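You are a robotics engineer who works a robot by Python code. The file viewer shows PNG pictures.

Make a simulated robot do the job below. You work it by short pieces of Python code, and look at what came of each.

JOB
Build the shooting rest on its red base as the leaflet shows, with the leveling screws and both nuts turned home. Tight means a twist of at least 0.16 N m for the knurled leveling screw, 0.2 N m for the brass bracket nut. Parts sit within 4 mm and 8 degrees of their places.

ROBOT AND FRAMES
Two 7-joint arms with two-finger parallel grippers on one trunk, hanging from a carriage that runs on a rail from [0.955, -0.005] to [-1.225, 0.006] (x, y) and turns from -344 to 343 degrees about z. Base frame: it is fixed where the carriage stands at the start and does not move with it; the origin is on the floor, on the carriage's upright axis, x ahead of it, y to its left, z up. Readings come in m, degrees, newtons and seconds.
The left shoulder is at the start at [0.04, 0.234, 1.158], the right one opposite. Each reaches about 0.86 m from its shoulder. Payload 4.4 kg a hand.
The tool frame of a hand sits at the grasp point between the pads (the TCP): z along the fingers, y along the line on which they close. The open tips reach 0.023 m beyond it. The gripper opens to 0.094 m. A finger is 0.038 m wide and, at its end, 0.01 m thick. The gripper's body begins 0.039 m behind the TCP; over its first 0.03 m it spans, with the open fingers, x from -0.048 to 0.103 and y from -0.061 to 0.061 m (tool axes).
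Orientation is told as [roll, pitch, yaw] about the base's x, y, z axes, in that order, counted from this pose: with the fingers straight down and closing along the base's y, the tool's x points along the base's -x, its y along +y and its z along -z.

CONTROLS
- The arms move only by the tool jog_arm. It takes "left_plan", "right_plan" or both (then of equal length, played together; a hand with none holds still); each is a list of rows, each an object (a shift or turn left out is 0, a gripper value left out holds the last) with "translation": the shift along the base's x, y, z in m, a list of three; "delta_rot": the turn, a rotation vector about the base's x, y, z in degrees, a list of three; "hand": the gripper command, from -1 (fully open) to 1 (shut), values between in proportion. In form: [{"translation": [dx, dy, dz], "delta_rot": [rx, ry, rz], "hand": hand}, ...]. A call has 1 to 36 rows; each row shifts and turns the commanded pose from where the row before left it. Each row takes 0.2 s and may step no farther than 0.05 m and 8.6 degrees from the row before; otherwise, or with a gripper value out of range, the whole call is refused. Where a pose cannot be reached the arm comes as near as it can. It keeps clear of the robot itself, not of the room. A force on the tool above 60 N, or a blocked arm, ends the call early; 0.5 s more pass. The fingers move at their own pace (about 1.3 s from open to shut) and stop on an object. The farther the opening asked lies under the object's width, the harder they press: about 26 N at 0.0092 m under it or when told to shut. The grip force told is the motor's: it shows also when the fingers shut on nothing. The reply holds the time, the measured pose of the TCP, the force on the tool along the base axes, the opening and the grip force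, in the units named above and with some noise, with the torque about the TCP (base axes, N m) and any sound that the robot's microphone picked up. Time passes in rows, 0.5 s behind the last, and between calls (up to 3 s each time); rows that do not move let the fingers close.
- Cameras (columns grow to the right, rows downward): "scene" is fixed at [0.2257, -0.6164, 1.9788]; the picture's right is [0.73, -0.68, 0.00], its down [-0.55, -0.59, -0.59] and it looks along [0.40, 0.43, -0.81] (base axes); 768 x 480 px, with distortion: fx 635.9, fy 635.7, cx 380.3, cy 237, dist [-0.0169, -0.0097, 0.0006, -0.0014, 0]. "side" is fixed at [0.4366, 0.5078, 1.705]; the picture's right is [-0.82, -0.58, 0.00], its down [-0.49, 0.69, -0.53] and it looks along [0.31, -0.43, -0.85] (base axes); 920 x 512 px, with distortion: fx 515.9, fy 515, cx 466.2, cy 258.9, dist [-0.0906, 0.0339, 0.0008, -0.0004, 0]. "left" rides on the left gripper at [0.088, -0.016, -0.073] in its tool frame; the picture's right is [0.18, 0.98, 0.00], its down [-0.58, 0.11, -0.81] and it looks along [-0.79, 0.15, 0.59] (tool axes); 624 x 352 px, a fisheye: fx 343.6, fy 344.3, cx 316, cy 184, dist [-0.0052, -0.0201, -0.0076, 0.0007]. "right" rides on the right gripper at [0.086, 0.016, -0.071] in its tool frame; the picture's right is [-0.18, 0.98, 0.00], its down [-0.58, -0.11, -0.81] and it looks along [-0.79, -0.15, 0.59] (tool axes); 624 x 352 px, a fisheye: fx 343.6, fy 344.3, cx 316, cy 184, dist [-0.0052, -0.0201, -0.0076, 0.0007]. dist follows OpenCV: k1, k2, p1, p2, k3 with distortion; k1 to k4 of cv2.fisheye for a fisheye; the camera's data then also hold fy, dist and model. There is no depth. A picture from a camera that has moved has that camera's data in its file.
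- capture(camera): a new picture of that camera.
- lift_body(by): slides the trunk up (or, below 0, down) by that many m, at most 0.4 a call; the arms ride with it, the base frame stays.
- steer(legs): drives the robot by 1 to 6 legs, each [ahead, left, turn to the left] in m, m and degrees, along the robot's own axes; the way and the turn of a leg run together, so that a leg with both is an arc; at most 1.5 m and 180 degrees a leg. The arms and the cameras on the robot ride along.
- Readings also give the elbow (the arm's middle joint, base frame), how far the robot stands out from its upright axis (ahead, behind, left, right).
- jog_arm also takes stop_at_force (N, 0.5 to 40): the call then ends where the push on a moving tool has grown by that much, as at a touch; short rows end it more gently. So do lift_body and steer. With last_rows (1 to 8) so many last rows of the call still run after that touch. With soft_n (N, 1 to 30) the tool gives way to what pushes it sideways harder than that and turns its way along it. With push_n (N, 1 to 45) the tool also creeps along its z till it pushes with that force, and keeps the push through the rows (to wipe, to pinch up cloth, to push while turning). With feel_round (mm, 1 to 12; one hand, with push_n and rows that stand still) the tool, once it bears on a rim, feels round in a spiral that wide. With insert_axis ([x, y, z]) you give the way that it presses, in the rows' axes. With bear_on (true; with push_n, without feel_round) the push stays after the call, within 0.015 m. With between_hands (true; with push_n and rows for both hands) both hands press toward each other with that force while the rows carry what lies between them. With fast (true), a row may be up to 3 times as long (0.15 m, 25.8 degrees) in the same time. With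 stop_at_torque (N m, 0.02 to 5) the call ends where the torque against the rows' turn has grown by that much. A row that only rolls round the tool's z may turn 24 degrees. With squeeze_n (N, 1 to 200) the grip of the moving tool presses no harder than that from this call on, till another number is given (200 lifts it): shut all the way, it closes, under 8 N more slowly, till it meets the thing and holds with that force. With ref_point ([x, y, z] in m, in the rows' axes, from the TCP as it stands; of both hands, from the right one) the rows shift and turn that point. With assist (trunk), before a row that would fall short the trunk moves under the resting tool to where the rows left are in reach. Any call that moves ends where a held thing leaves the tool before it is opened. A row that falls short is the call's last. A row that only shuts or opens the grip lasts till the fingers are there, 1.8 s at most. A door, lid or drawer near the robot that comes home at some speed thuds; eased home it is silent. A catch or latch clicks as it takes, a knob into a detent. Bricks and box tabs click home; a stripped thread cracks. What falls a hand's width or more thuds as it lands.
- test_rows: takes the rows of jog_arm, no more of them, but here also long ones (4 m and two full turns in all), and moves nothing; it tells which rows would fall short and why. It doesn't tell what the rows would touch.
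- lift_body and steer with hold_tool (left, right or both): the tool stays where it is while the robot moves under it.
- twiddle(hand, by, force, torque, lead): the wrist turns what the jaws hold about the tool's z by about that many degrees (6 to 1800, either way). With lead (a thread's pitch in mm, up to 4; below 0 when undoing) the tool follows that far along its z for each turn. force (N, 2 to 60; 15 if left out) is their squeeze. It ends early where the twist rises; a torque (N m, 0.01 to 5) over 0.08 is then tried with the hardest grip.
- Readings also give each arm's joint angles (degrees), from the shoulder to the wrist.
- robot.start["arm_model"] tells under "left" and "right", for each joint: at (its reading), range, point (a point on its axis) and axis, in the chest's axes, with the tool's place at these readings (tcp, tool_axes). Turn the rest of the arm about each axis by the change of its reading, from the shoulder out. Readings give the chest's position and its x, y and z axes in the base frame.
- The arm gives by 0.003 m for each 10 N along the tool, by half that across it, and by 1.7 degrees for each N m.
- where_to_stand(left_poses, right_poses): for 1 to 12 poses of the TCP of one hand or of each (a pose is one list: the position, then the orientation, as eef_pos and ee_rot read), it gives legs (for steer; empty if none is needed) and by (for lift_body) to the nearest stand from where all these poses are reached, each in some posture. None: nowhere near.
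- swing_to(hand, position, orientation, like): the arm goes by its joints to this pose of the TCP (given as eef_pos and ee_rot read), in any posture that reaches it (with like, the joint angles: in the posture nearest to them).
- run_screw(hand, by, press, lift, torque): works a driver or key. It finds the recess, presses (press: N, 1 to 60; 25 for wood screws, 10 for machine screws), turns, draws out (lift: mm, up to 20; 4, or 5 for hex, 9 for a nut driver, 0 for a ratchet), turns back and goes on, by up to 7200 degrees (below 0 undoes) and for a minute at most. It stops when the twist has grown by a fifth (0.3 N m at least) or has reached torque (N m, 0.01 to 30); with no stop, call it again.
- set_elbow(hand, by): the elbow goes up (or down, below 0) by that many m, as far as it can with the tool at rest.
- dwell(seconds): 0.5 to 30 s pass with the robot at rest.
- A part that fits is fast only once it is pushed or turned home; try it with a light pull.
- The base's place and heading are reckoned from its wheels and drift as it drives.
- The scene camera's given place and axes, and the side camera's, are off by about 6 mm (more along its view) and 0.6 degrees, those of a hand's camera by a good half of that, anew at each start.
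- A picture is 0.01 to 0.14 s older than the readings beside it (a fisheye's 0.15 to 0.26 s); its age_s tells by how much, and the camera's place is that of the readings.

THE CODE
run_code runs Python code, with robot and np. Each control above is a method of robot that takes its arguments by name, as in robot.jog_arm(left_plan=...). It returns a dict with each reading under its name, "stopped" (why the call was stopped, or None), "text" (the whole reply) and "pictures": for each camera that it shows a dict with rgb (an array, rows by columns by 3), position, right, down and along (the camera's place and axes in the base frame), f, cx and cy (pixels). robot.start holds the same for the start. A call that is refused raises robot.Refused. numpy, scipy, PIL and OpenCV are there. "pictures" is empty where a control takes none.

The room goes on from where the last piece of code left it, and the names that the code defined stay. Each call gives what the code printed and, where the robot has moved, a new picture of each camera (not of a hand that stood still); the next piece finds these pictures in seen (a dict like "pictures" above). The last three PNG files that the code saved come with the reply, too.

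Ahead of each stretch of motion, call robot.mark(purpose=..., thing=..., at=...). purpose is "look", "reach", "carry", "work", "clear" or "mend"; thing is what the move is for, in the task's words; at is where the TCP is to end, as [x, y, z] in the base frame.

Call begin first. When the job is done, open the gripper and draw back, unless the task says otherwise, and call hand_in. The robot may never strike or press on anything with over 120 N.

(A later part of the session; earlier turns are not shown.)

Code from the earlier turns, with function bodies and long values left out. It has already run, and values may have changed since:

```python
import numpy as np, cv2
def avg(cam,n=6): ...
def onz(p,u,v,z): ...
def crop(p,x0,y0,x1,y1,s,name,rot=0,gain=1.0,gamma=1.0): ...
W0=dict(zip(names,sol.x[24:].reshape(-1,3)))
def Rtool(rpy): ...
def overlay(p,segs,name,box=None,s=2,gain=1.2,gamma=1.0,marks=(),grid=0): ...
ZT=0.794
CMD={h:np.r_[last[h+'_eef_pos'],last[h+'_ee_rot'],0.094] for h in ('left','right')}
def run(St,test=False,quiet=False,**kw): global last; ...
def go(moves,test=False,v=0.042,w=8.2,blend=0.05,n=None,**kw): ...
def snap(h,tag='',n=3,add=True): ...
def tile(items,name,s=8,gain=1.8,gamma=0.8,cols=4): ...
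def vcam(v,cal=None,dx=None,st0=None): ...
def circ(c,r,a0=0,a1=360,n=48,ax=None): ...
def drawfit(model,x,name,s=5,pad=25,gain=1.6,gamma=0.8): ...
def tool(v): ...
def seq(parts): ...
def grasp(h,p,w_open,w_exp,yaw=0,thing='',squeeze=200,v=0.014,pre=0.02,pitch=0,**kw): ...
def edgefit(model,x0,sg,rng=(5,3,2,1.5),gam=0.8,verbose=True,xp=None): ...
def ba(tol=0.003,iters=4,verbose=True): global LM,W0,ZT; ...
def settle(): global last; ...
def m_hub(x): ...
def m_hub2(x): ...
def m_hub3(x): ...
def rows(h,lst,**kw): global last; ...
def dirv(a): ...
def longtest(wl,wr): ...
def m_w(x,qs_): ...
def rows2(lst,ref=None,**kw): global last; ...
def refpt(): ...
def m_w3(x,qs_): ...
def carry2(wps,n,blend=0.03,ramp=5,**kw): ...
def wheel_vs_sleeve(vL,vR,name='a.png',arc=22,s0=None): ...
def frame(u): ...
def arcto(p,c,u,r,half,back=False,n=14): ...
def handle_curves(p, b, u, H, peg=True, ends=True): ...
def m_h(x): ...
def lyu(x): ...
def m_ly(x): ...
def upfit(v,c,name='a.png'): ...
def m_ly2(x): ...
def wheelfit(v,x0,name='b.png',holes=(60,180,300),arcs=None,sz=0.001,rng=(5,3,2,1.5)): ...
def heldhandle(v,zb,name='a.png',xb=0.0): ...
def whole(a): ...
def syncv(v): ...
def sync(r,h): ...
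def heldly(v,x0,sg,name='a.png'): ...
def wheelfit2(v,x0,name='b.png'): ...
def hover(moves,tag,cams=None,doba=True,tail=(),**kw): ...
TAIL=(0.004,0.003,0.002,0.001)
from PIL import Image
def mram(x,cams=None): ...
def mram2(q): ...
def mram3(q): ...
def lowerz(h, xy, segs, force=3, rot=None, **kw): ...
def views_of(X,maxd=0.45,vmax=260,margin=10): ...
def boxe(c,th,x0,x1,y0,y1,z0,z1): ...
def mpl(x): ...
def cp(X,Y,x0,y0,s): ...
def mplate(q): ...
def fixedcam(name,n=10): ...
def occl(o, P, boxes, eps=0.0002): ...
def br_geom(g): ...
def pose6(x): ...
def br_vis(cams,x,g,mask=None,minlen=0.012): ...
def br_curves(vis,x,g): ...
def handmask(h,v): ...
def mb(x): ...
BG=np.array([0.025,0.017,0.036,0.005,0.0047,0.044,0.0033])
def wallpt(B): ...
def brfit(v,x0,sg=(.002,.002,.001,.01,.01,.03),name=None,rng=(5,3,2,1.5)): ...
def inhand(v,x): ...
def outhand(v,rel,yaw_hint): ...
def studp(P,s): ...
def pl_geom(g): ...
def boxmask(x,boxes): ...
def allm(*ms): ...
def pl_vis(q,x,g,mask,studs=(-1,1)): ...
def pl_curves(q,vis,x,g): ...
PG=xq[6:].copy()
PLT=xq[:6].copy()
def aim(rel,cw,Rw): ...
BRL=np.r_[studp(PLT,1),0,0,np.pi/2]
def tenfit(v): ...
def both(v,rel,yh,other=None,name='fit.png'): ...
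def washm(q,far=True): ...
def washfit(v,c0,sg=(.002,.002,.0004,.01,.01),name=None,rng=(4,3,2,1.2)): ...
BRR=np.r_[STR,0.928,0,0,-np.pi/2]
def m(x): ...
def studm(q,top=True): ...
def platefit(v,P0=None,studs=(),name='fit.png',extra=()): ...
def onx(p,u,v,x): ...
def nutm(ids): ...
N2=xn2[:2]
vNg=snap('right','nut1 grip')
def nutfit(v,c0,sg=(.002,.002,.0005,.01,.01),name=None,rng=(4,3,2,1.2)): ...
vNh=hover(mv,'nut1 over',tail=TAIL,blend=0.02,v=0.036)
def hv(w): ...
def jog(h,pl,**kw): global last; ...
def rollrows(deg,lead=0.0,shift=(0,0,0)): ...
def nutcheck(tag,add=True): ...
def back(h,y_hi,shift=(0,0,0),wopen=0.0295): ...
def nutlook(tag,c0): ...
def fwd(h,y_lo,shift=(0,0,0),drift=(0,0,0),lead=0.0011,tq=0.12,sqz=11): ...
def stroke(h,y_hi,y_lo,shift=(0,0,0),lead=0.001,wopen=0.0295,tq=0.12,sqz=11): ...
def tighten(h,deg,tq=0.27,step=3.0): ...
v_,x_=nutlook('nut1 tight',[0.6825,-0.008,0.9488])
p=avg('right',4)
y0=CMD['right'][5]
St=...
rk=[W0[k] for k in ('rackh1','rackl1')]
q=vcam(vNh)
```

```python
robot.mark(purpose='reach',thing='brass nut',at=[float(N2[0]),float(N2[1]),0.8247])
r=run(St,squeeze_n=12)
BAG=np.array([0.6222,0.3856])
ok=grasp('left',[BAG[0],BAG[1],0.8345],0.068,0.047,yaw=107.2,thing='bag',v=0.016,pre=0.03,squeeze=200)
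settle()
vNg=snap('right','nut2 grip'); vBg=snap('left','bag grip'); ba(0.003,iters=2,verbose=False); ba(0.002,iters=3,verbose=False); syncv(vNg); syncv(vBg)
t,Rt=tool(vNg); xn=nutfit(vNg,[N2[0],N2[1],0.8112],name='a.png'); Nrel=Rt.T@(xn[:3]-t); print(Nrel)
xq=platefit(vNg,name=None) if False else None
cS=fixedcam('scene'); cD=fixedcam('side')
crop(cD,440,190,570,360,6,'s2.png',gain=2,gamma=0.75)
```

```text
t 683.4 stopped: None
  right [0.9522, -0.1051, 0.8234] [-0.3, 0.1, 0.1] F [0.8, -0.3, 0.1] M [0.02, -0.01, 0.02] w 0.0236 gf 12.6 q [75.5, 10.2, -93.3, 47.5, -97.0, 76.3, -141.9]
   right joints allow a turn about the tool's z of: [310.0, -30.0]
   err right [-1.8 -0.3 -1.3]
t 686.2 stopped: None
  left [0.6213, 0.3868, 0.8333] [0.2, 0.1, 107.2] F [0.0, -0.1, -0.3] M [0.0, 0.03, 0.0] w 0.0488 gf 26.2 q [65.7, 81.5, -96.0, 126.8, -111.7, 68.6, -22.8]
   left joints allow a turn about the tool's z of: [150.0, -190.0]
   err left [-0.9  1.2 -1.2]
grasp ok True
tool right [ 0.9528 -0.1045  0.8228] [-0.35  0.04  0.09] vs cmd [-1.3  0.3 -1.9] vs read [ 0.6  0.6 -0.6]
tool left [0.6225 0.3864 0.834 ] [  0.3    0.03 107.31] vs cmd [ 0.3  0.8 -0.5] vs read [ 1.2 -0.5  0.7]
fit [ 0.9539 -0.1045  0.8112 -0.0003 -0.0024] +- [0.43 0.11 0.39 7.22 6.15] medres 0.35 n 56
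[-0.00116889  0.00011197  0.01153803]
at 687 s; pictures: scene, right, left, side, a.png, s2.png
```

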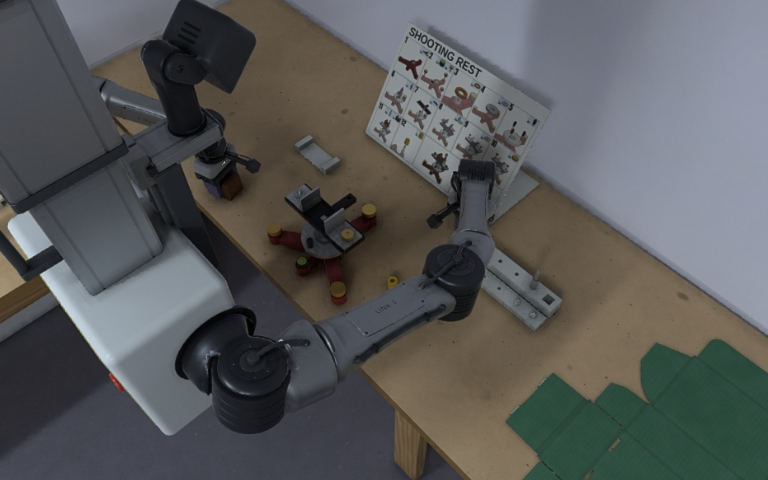

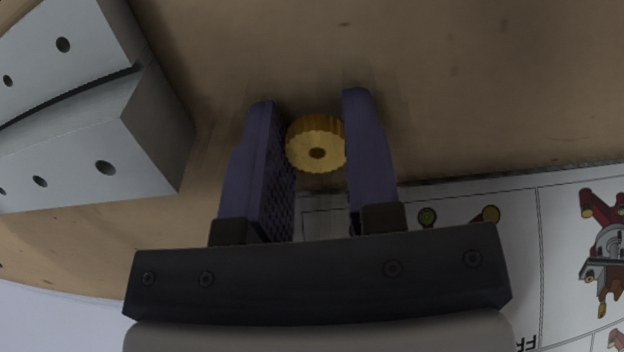

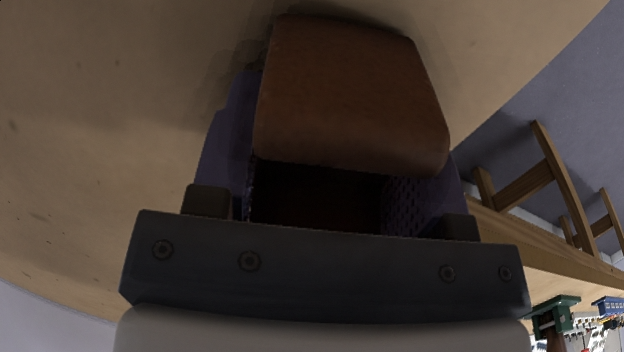

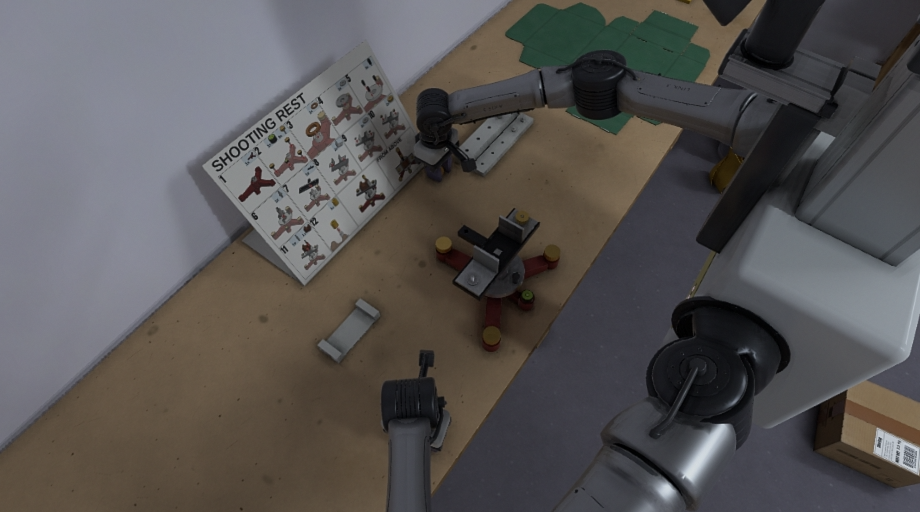

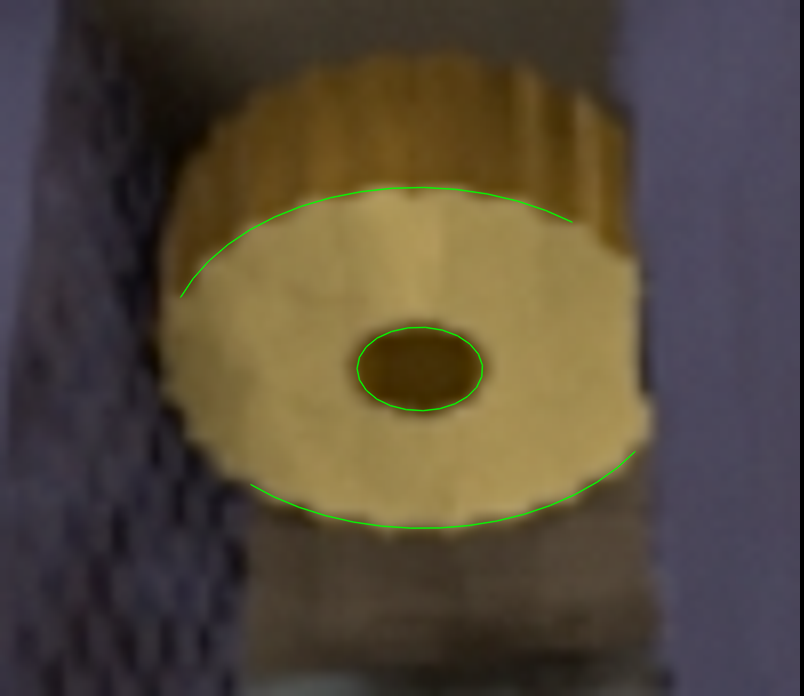

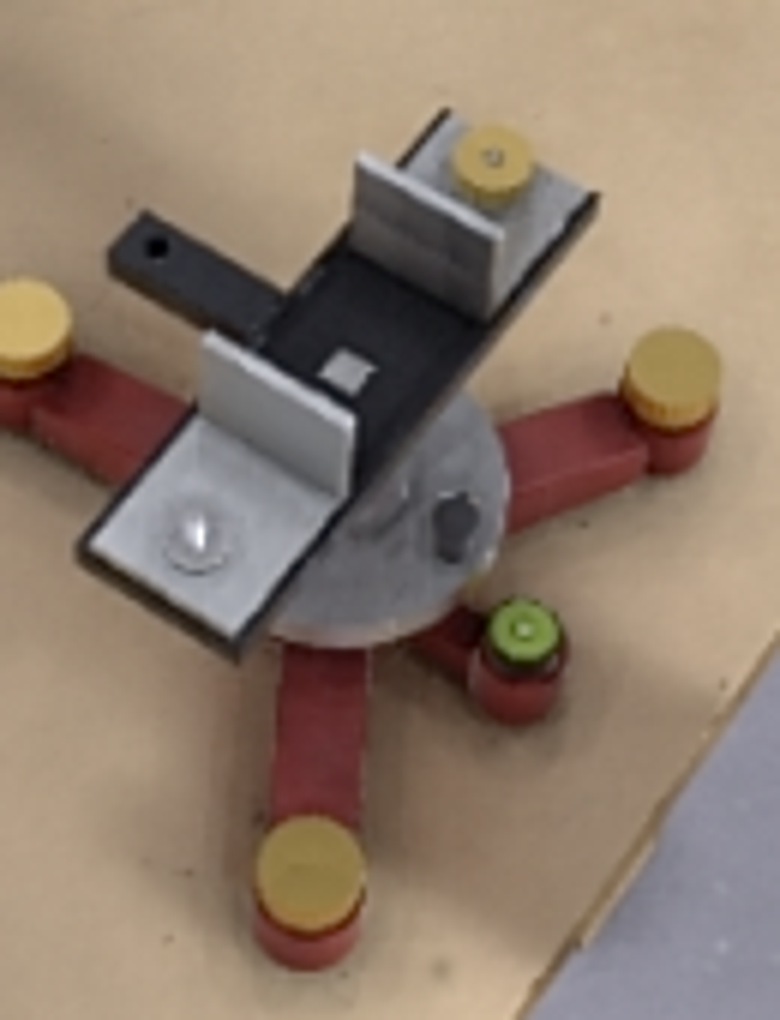

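```python
def platefixed(cams,P0,name=None):
    mk=allm(boxmask(BRL,br_geom(BG)[1]),boxmask(BRR,br_geom(BG)[1]))
    vs=[(q,pl_vis(q,P0,PG,mk,studs=())) for q in cams]
    m=lambda x: sum([pl_curves(q,v,x,PG) for q,v in vs],[])
    x=edgefit(m,P0,[.002,.002,.001,.005,.005,.04],rng=(2.5,1.5,1.2))
    if name: drawfit(m,x,name,s=6,pad=8,gain=2.2,gamma=0.75)
    return x
xq=platefixed([cS,cD],PLT,'fit.png'); print(studp(xq,1).round(4),studp(xq,-1).round(4),np.degrees(xq[3:]).round(2))
STL=studp(xq,1)[:2]
tg=STL-(Rtool([0,0,0])@Nrel)[:2]
robot.mark(purpose='carry',thing='brass nut',at=[float(tg[0]),float(tg[1]),0.965])
mv={'right':[dict(z=0.88),dict(p=[0.83,0.06,1.01]),dict(p=[0.74,0.148,1.012]),dict(p=[tg[0],tg[1],1.012],yaw=0,roll=0,pitch=0),dict(z=0.9895)]}
go(mv,test=True,blend=0.025,v=0.038)
vNh=hover(mv,'nut2 over',tail=TAIL,blend=0.025,v=0.038)
vNh['p']['rgb']=avg('right',10)['rgb']
q=vcam(vNh); t,Rt=tool(vNh); nc=t+Rt@Nrel
xn=nutfit(vNh,nc,sg=(.001,.001,.0003,.01,.01),rng=(2,1.5,1.2)); print('pred',nc.round(4))
xq=platefit(vNh,xq); print(studp(xq,1).round(4),np.degrees(xq[3:]).round(2))
st=STL
segs=[circ([st[0],st[1],0.936],0.003),circ([st[0],st[1],0.936],0.01),circ([st[0],st[1],0.948],0.003),circ(xn[:3],0.0122)]
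a=overlay(q,segs,None,box=(280,70,355,175),s=9,gain=1.8,gamma=0.8); b=overlay(q,[],None,box=(280,70,355,175),s=9,gain=1.8,gamma=0.8)
Image.fromarray(np.hstack([a,b])).save('ov.png')
```

```text
fit [ 0.6824  0.0701  0.9286  0.0028  0.0055 -0.0123] +- [0.17 0.19 0.33 3.76 4.21 2.14] medres 0.18 n 292
[0.6834 0.1481 0.9288] [ 0.6814 -0.0079  0.9284] [ 0.16  0.31 -0.71]
15 rows every row is in reach
t 690.7 stopped: None
  right [0.682, 0.1478, 0.9808] [0.5, -0.1, 0.2] F [-0.1, -0.2, -0.1] M [-0.02, 0.02, 0.02] w 0.0236 gf 12.6 q [87.3, -4.1, -90.6, 94.3, -92.8, 89.4, -82.1]
   right joints allow a turn about the tool's z of: [260.0, -90.0]
   err right [-0.2 -0.2  1.3]
view 75 [ 0.4  0.3 -0.9] tool right [0.6821 0.1473 0.9801] [ 0.35 -0.27  0.07] vs cmd [-0.1 -0.7  0.6] vs read [ 0.  -0.5 -0.9]
fit [ 0.6833  0.1474  0.9686  0.0028 -0.0016] +- [0.3  0.1  0.27 7.67 6.5 ] medres 0.37 n 56
pred [0.6833 0.1475 0.9686]
fit [ 0.6824  0.0693  0.928   0.0008  0.0043 -0.0106] +- [0.17 0.05 0.29 4.35 4.71 2.23] medres 0.13 n 101
[0.6832 0.1473 0.9281] [ 0.05  0.25 -0.61]
at 691 s; pictures: scene, right, side, fit.png, ov.png
```

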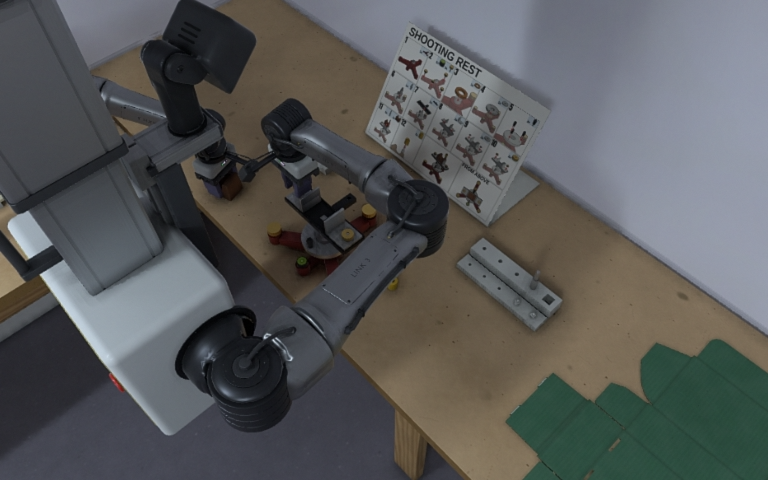

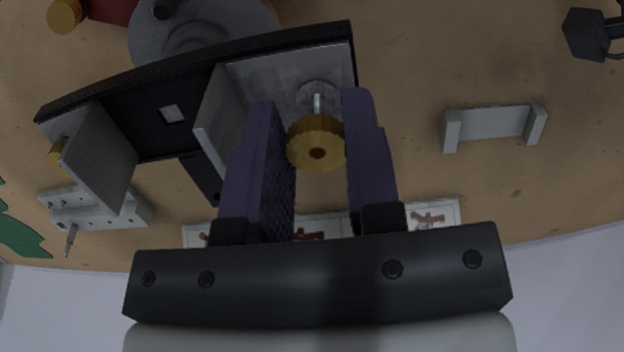

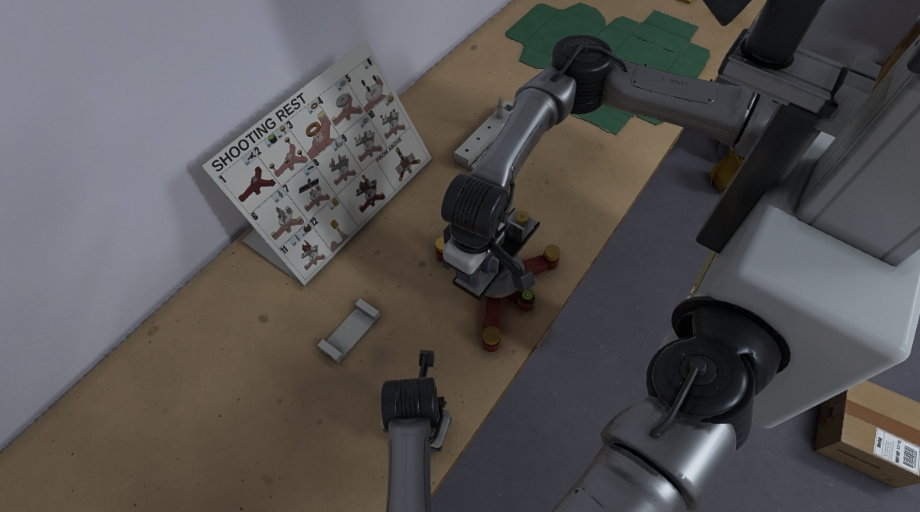

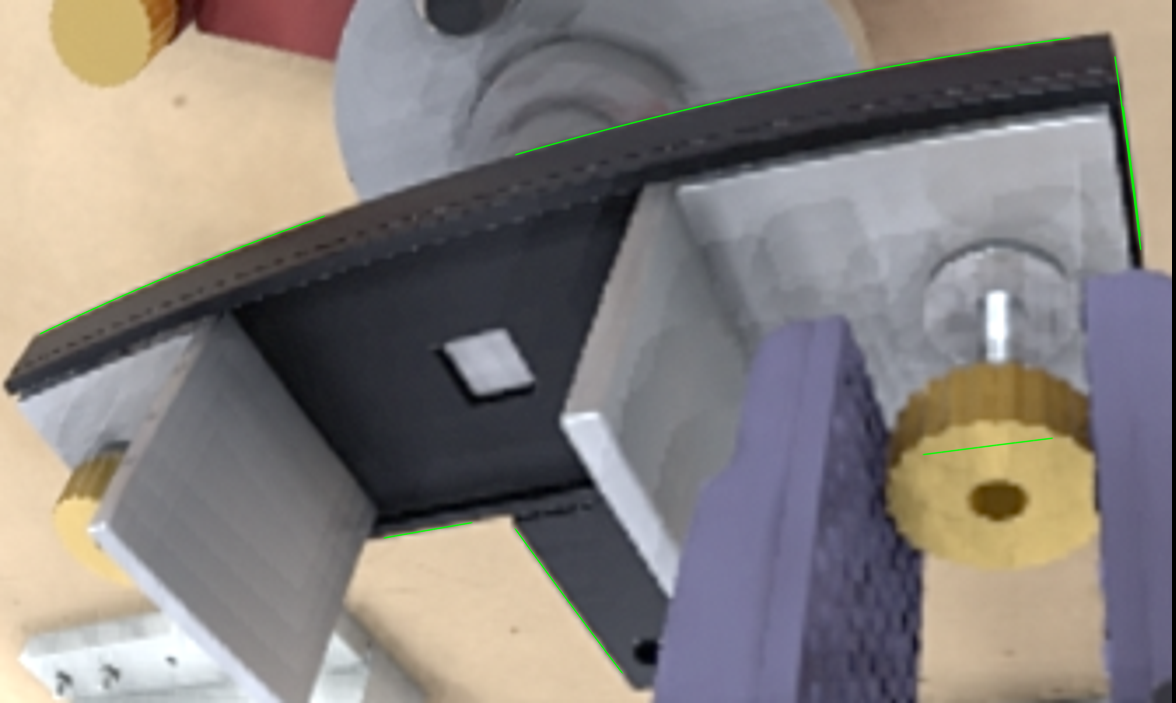

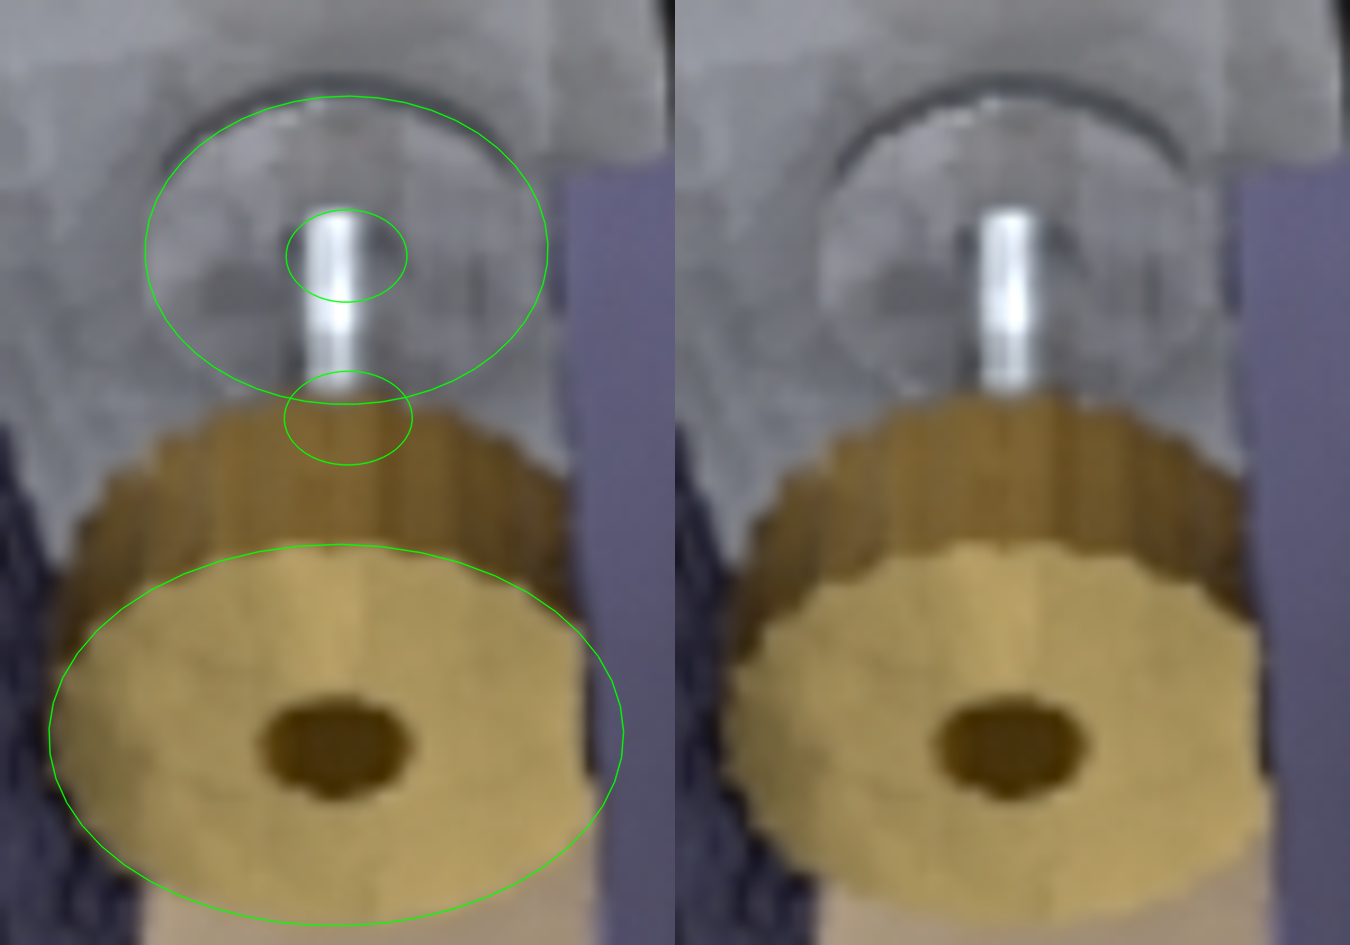

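```python
r=lowerz('right',CMD['right'][:2]+[0.0,0.0003],[(0.974,0.0015),(0.957,0.001)],force=3,rot=[0.1,0,0])
settle()
vNd=snap('right','nut2 down'); ba(0.003,iters=2,verbose=False); ba(0.002,iters=3,verbose=False); syncv(vNd)
t,Rt=tool(vNd); nc=t+Rt@Nrel; print('nut top',nc.round(4))
if nc[2]<0.9545:
    robot.mark(purpose='work',thing='brass nut',at=[float(nc[0]),float(nc[1]),0.96])
    ref=(Rt@Nrel*[1,1,0]).tolist()
    pl=[dict(delta_rot=[0,0,-12])]+[dict(delta_rot=[0,0,-24]) for _ in range(9)]+[dict(delta_rot=[0,0,-10])]
    r=jog('right',pl,push_n=3,stop_at_torque=0.12,ref_point=ref); settle()
    v_,x_=nutlook('nut2 s1',[0.6833,0.1478,0.952])
```

```text
t 695.3 stopped: stopped in row 18 (right hand): the force on the tool changed by as much as was asked; the commanded pose now lies on the row's line, as far along as the tool got
  right [0.683, 0.1479, 0.9651] [0.1, 0.2, 0.0] F [-0.5, -0.7, 0.7] M [0.01, -0.02, 0.02] w 0.0235 gf 12.6 q [86.0, -4.4, -91.9, 93.5, -93.8, 88.5, -82.4]
   right joints allow a turn about the tool's z of: [260.0, -90.0] | stopped in row 18 (right hand): the force on the tool changed by as much as was asked; the commanded pose now lies on the row's line, as far along as the tool got
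   err right [0.9 0.3 8.1]
   synced right
tool right [0.6826 0.1483 0.9638] [0.04 0.13 0.05] vs cmd [-0.4  0.4 -1.3] vs read [-0.4  0.4 -1.3]
nut top [0.6837 0.1484 0.9523]
t 699.0 stopped: None
  right [0.6847, 0.1478, 0.963] [0.0, 0.4, 121.7] F [0.9, 0.9, 2.3] M [0.05, -0.03, 0.0] w 0.0229 gf 10.3 q [79.3, -4.6, -85.4, 93.4, -100.7, 96.3, 154.8]
   right joints allow a turn about the tool's z of: [20.0, -320.0]
fit [ 0.6837  0.1482  0.9515 -0.0032  0.0002] +- [0.15 0.41 0.4  3.66 3.8 ] medres 0.38 n 56
tool [0.684  0.1477 0.9625] nut [0.6837 0.1482 0.9515] nut-tool [ -0.3   0.5 -11. ] rel [-0.7 -0.  11. ] F [-0.1, -0.2, 2.2] M [-0.03, 0.03, -0.01]
at 700 s; pictures: scene, right, side, a.png
```

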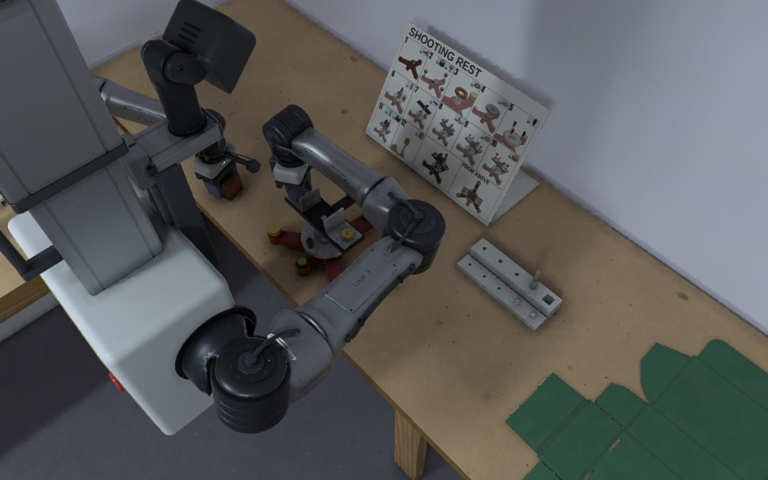

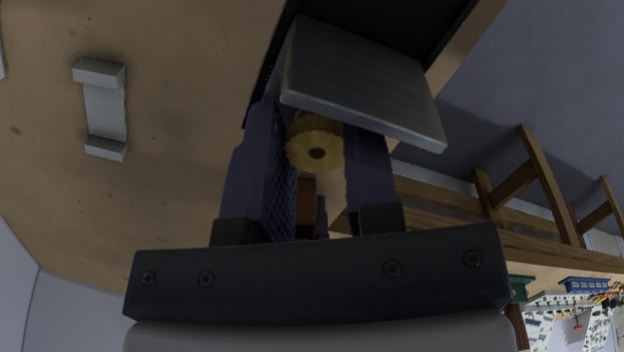

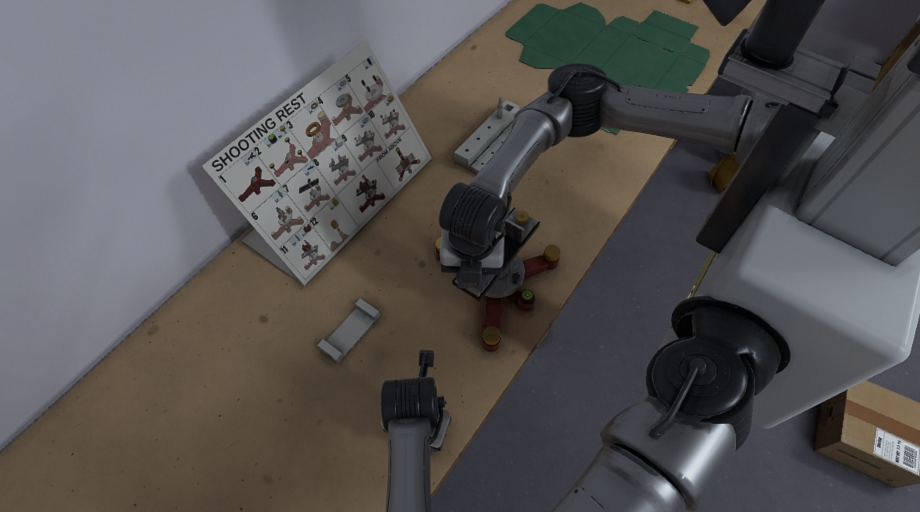

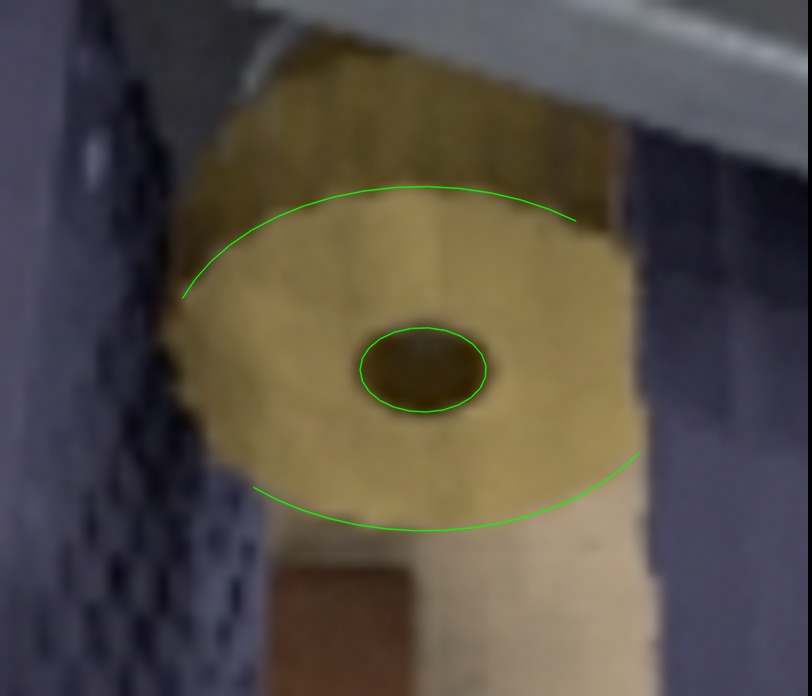

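```python
tot=238
for k,sh in enumerate([(-0.0005,0.0003,0.0009),(0,0,0.0004),(0,0,0.0003),(0,0,0.0003)]):
    r=stroke('right',62,-238,shift=sh)
    tot+=62-CMD['right'][5]
    if r['stopped'] or np.linalg.norm(r['right_contact_force'])>4.5: break
print('total',tot); settle()
v_,x_=nutlook('nut2 run',[0.6833,0.1482,0.9515-0.001*(tot-238)/360])
```

```text
t 707.4 stopped: None
  right [0.6847, 0.1481, 0.9625] [0.0, 0.4, 122.1] F [1.0, 2.0, 2.2] M [0.0, 0.01, 0.02] w 0.0242 gf 9.5 q [78.8, -4.5, -85.8, 93.3, -101.2, 96.0, 154.4]
   right joints allow a turn about the tool's z of: [20.0, -320.0]
t 715.1 stopped: None
  right [0.6842, 0.148, 0.9604] [0.1, 0.5, 122.1] F [0.0, 0.2, 0.2] M [-0.05, 0.06, -0.02] w 0.0243 gf 9.9 q [78.8, -4.6, -86.0, 93.0, -101.1, 95.8, 154.3]
   right joints allow a turn about the tool's z of: [20.0, -320.0]
t 722.8 stopped: None
  right [0.6852, 0.1461, 0.9594] [0.0, 0.5, 121.9] F [0.4, -0.5, -0.3] M [0.01, -0.03, 0.0] w 0.0227 gf 9.1 q [80.2, -4.4, -86.8, 93.3, -99.7, 94.8, 154.8]
   right joints allow a turn about the tool's z of: [20.0, -320.0]
t 730.9 stopped: None
  right [0.684, 0.147, 0.9582] [0.1, 0.3, 122.1] F [-0.8, 0.1, 0.2] M [-0.02, 0.01, -0.02] w 0.0228 gf 9.0 q [79.1, -4.4, -86.6, 93.2, -100.7, 95.0, 154.4]
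   right joints allow a turn about the tool's z of: [20.0, -320.0]
total 1437.8000000000002
fit [ 0.6834  0.1476  0.9483  0.0018 -0.0008] +- [0.15 0.41 0.39 3.65 3.75] medres 0.43 n 53
tool [0.6833 0.1472 0.9581] nut [0.6834 0.1476 0.9483] nut-tool [ 0.1  0.4 -9.8] rel [-0.3 -0.3  9.8] F [-0.5, -0.1, 0.3] M [-0.02, -0.01, -0.04]
at 731 s; pictures: scene, right, side, a.png
```

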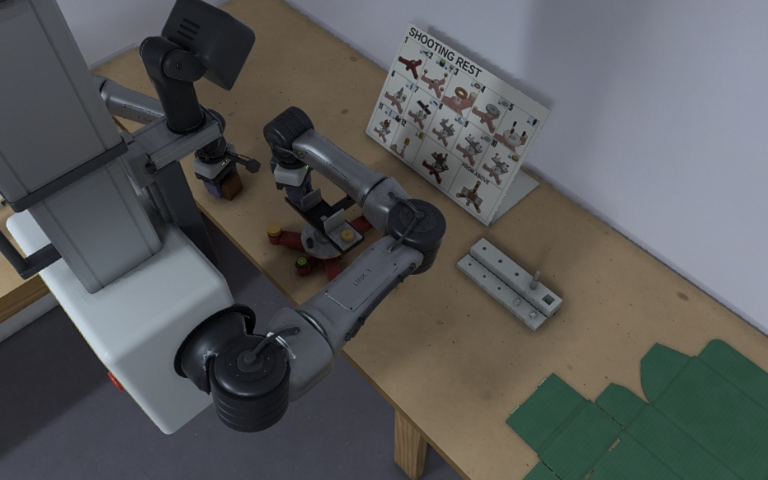

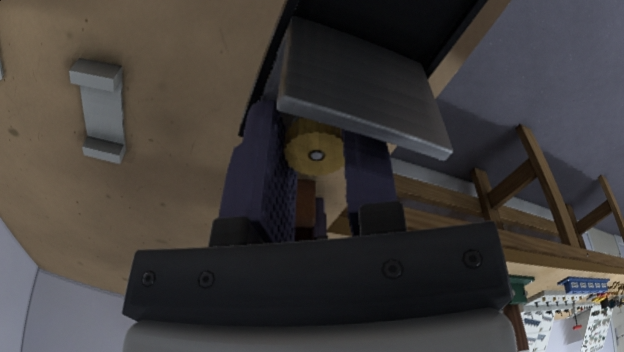

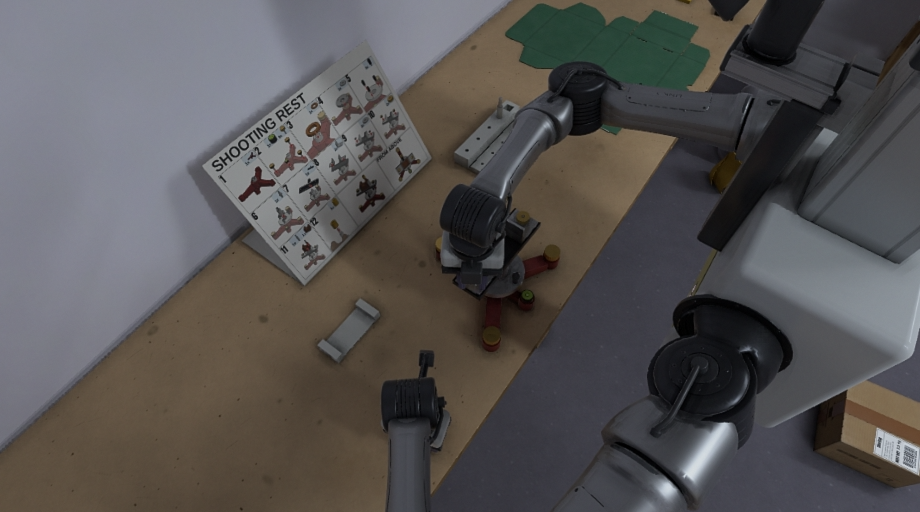

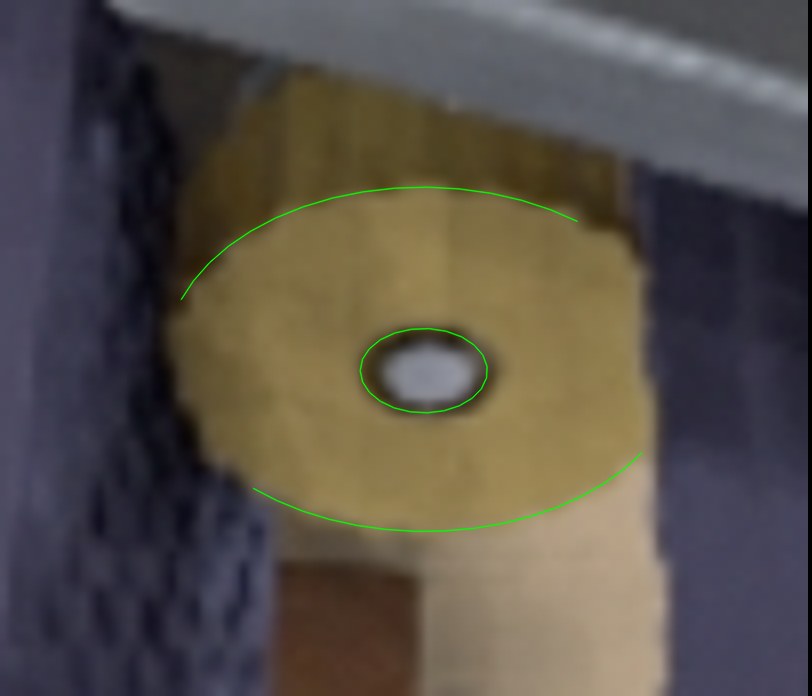

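```python
r=back('right',-100,shift=(0,0.0004,0.0012))
y0=CMD['right'][5]
r=tighten('right',140,tq=0.27,step=4); print('turned',y0-CMD['right'][5])
settle()
v_,x_=nutlook('nut2 tight',[0.6834,0.1476,0.9483])
```

```text
t 733.9 stopped: None
  right [0.6849, 0.1472, 0.9584] [-0.1, 0.5, -100.0] F [0.6, 0.4, 0.3] M [0.02, 0.0, -0.01] w 0.0303 gf 0.1 q [84.6, -4.1, -91.9, 93.3, -95.5, 88.3, 17.2]
   right joints allow a turn about the tool's z of: [160.0, -190.0]
t 740.4 stopped: stopped in row 24 (right hand): the torque grew by the amount asked; the commanded pose is now the measured one
  right [0.6845, 0.147, 0.9582] [0.1, 0.2, 174.1] F [-1.5, 0.0, 0.3] M [0.02, 0.03, -0.11] w 0.0223 gf 26.1 q [82.1, -4.3, -89.5, 93.1, -97.9, 91.6, 102.7]
   right joints allow a turn about the tool's z of: [70.0, -270.0] | stopped in row 24 (right hand): the torque grew by the amount asked; the commanded pose is now the measured one
turned 85.9
fit [ 0.684   0.1473  0.9488 -0.0006  0.0004] +- [0.38 0.14 0.36 3.64 3.66] medres 0.39 n 56
tool [0.6845 0.1473 0.9593] nut [0.684  0.1473 0.9488] nut-tool [ -0.5   0.  -10.5] rel [-0.5 -0.  10.5] F [-0.7, -0.6, 1.7] M [0.02, -0.03, -0.02]
at 741 s; pictures: scene, right, side, a.png
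```

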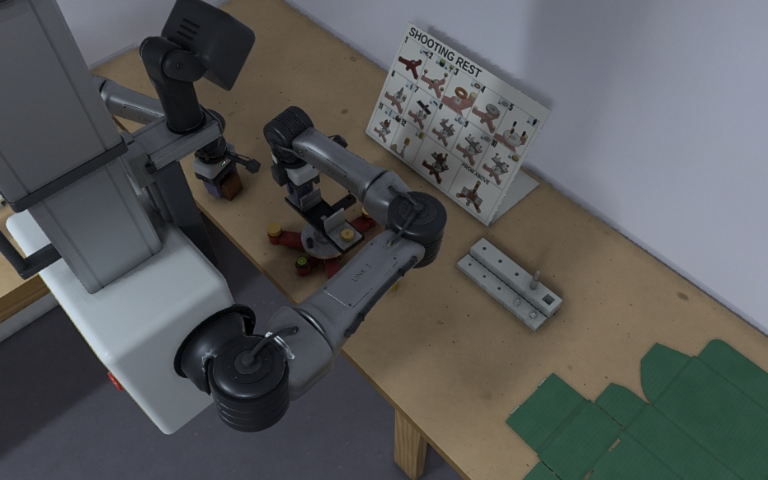

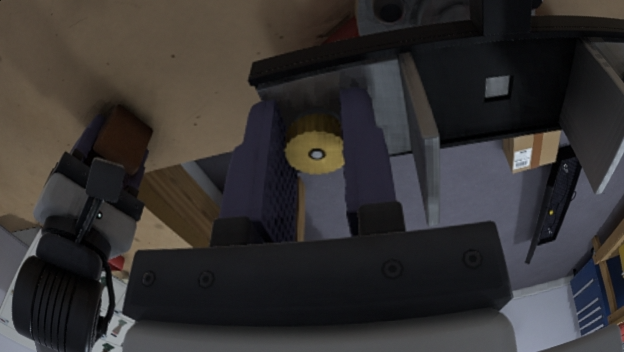

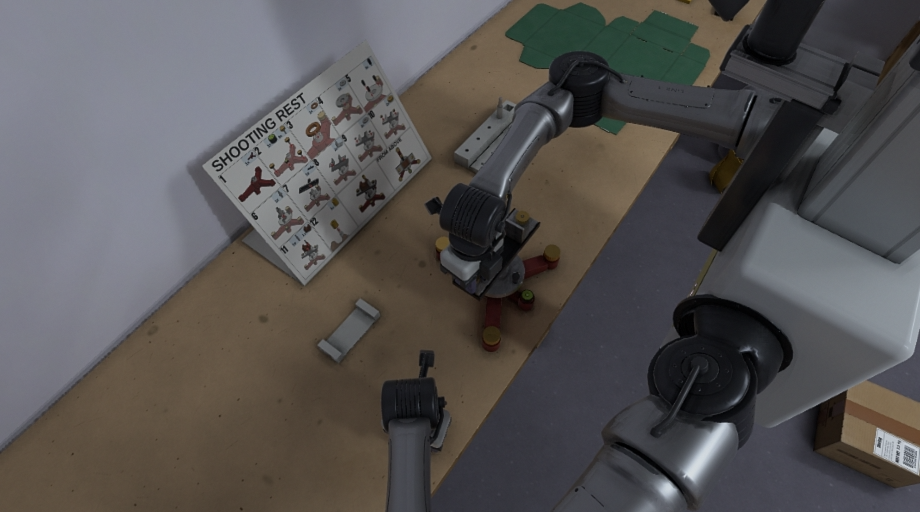

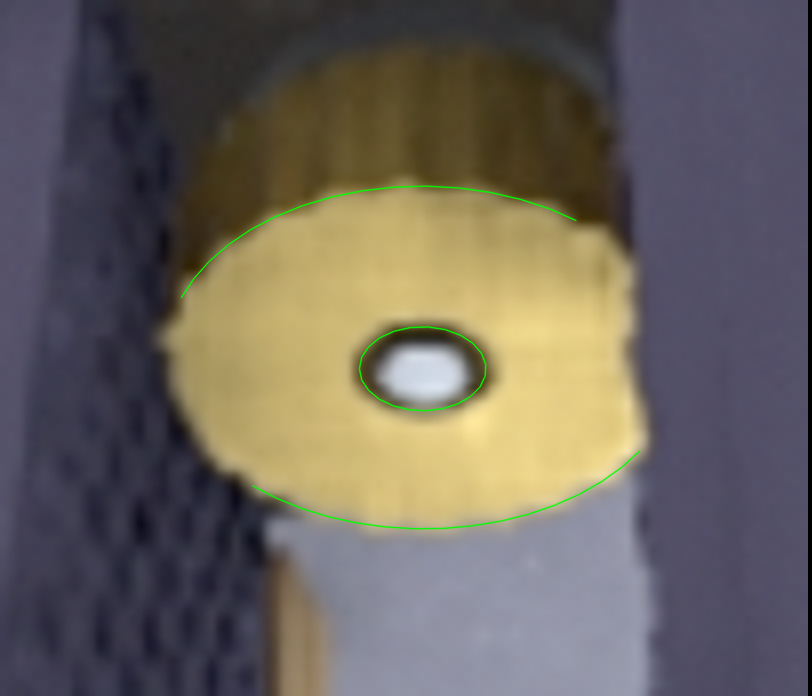

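```python
y0=CMD['right'][5]; p0=avg('right',6)
r=jog('right',[dict(delta_rot=[0,0,-2.5])]*20,stop_at_torque=0.26); print('turned',y0-CMD['right'][5])
settle(); p=avg('right',6)
tile([(p0,280,105,75,75),(p,280,105,75,75)],'t.png',s=9,cols=2,gain=1.4)
v_,x_=nutlook('nut2 tight2',[0.684,0.1476,0.9485])
xq=platefit(v_); print(xq[:3].round(4),np.degrees(xq[3:]).round(2))
```

```text
t 742.0 stopped: stopped in row 3 (right hand): the torque grew by the amount asked; the commanded pose is now the measured one
  right [0.6855, 0.1463, 0.9595] [0.0, 0.4, 171.3] F [0.1, -0.7, -0.6] M [0.0, 0.04, -0.05] w 0.0223 gf 26.6 q [82.1, -4.2, -89.4, 93.2, -98.3, 91.6, 105.6]
   right joints allow a turn about the tool's z of: [70.0, -270.0] | stopped in row 3 (right hand): the torque grew by the amount asked; the commanded pose is now the measured one
turned 2.799999999999983
fit [ 0.6849  0.1475  0.9484 -0.     -0.0006] +- [0.37 0.16 0.36 3.64 3.67] medres 0.38 n 56
tool [0.6854 0.1474 0.959 ] nut [0.6849 0.1475 0.9484] nut-tool [ -0.5   0.1 -10.6] rel [-0.6 -0.  10.6] F [-0.7, 0.4, 0.3] M [0.03, 0.04, -0.01]
fit [ 0.6823  0.0699  0.9279  0.0015 -0.0005 -0.0359] +- [0.26 1.97 0.37 3.55 5.6  2.19] medres 0.13 n 63
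[0.6823 0.0699 0.9279] [ 0.09 -0.03 -2.06]
at 742 s; pictures: scene, right, side, t.png, a.png, fit.png
```

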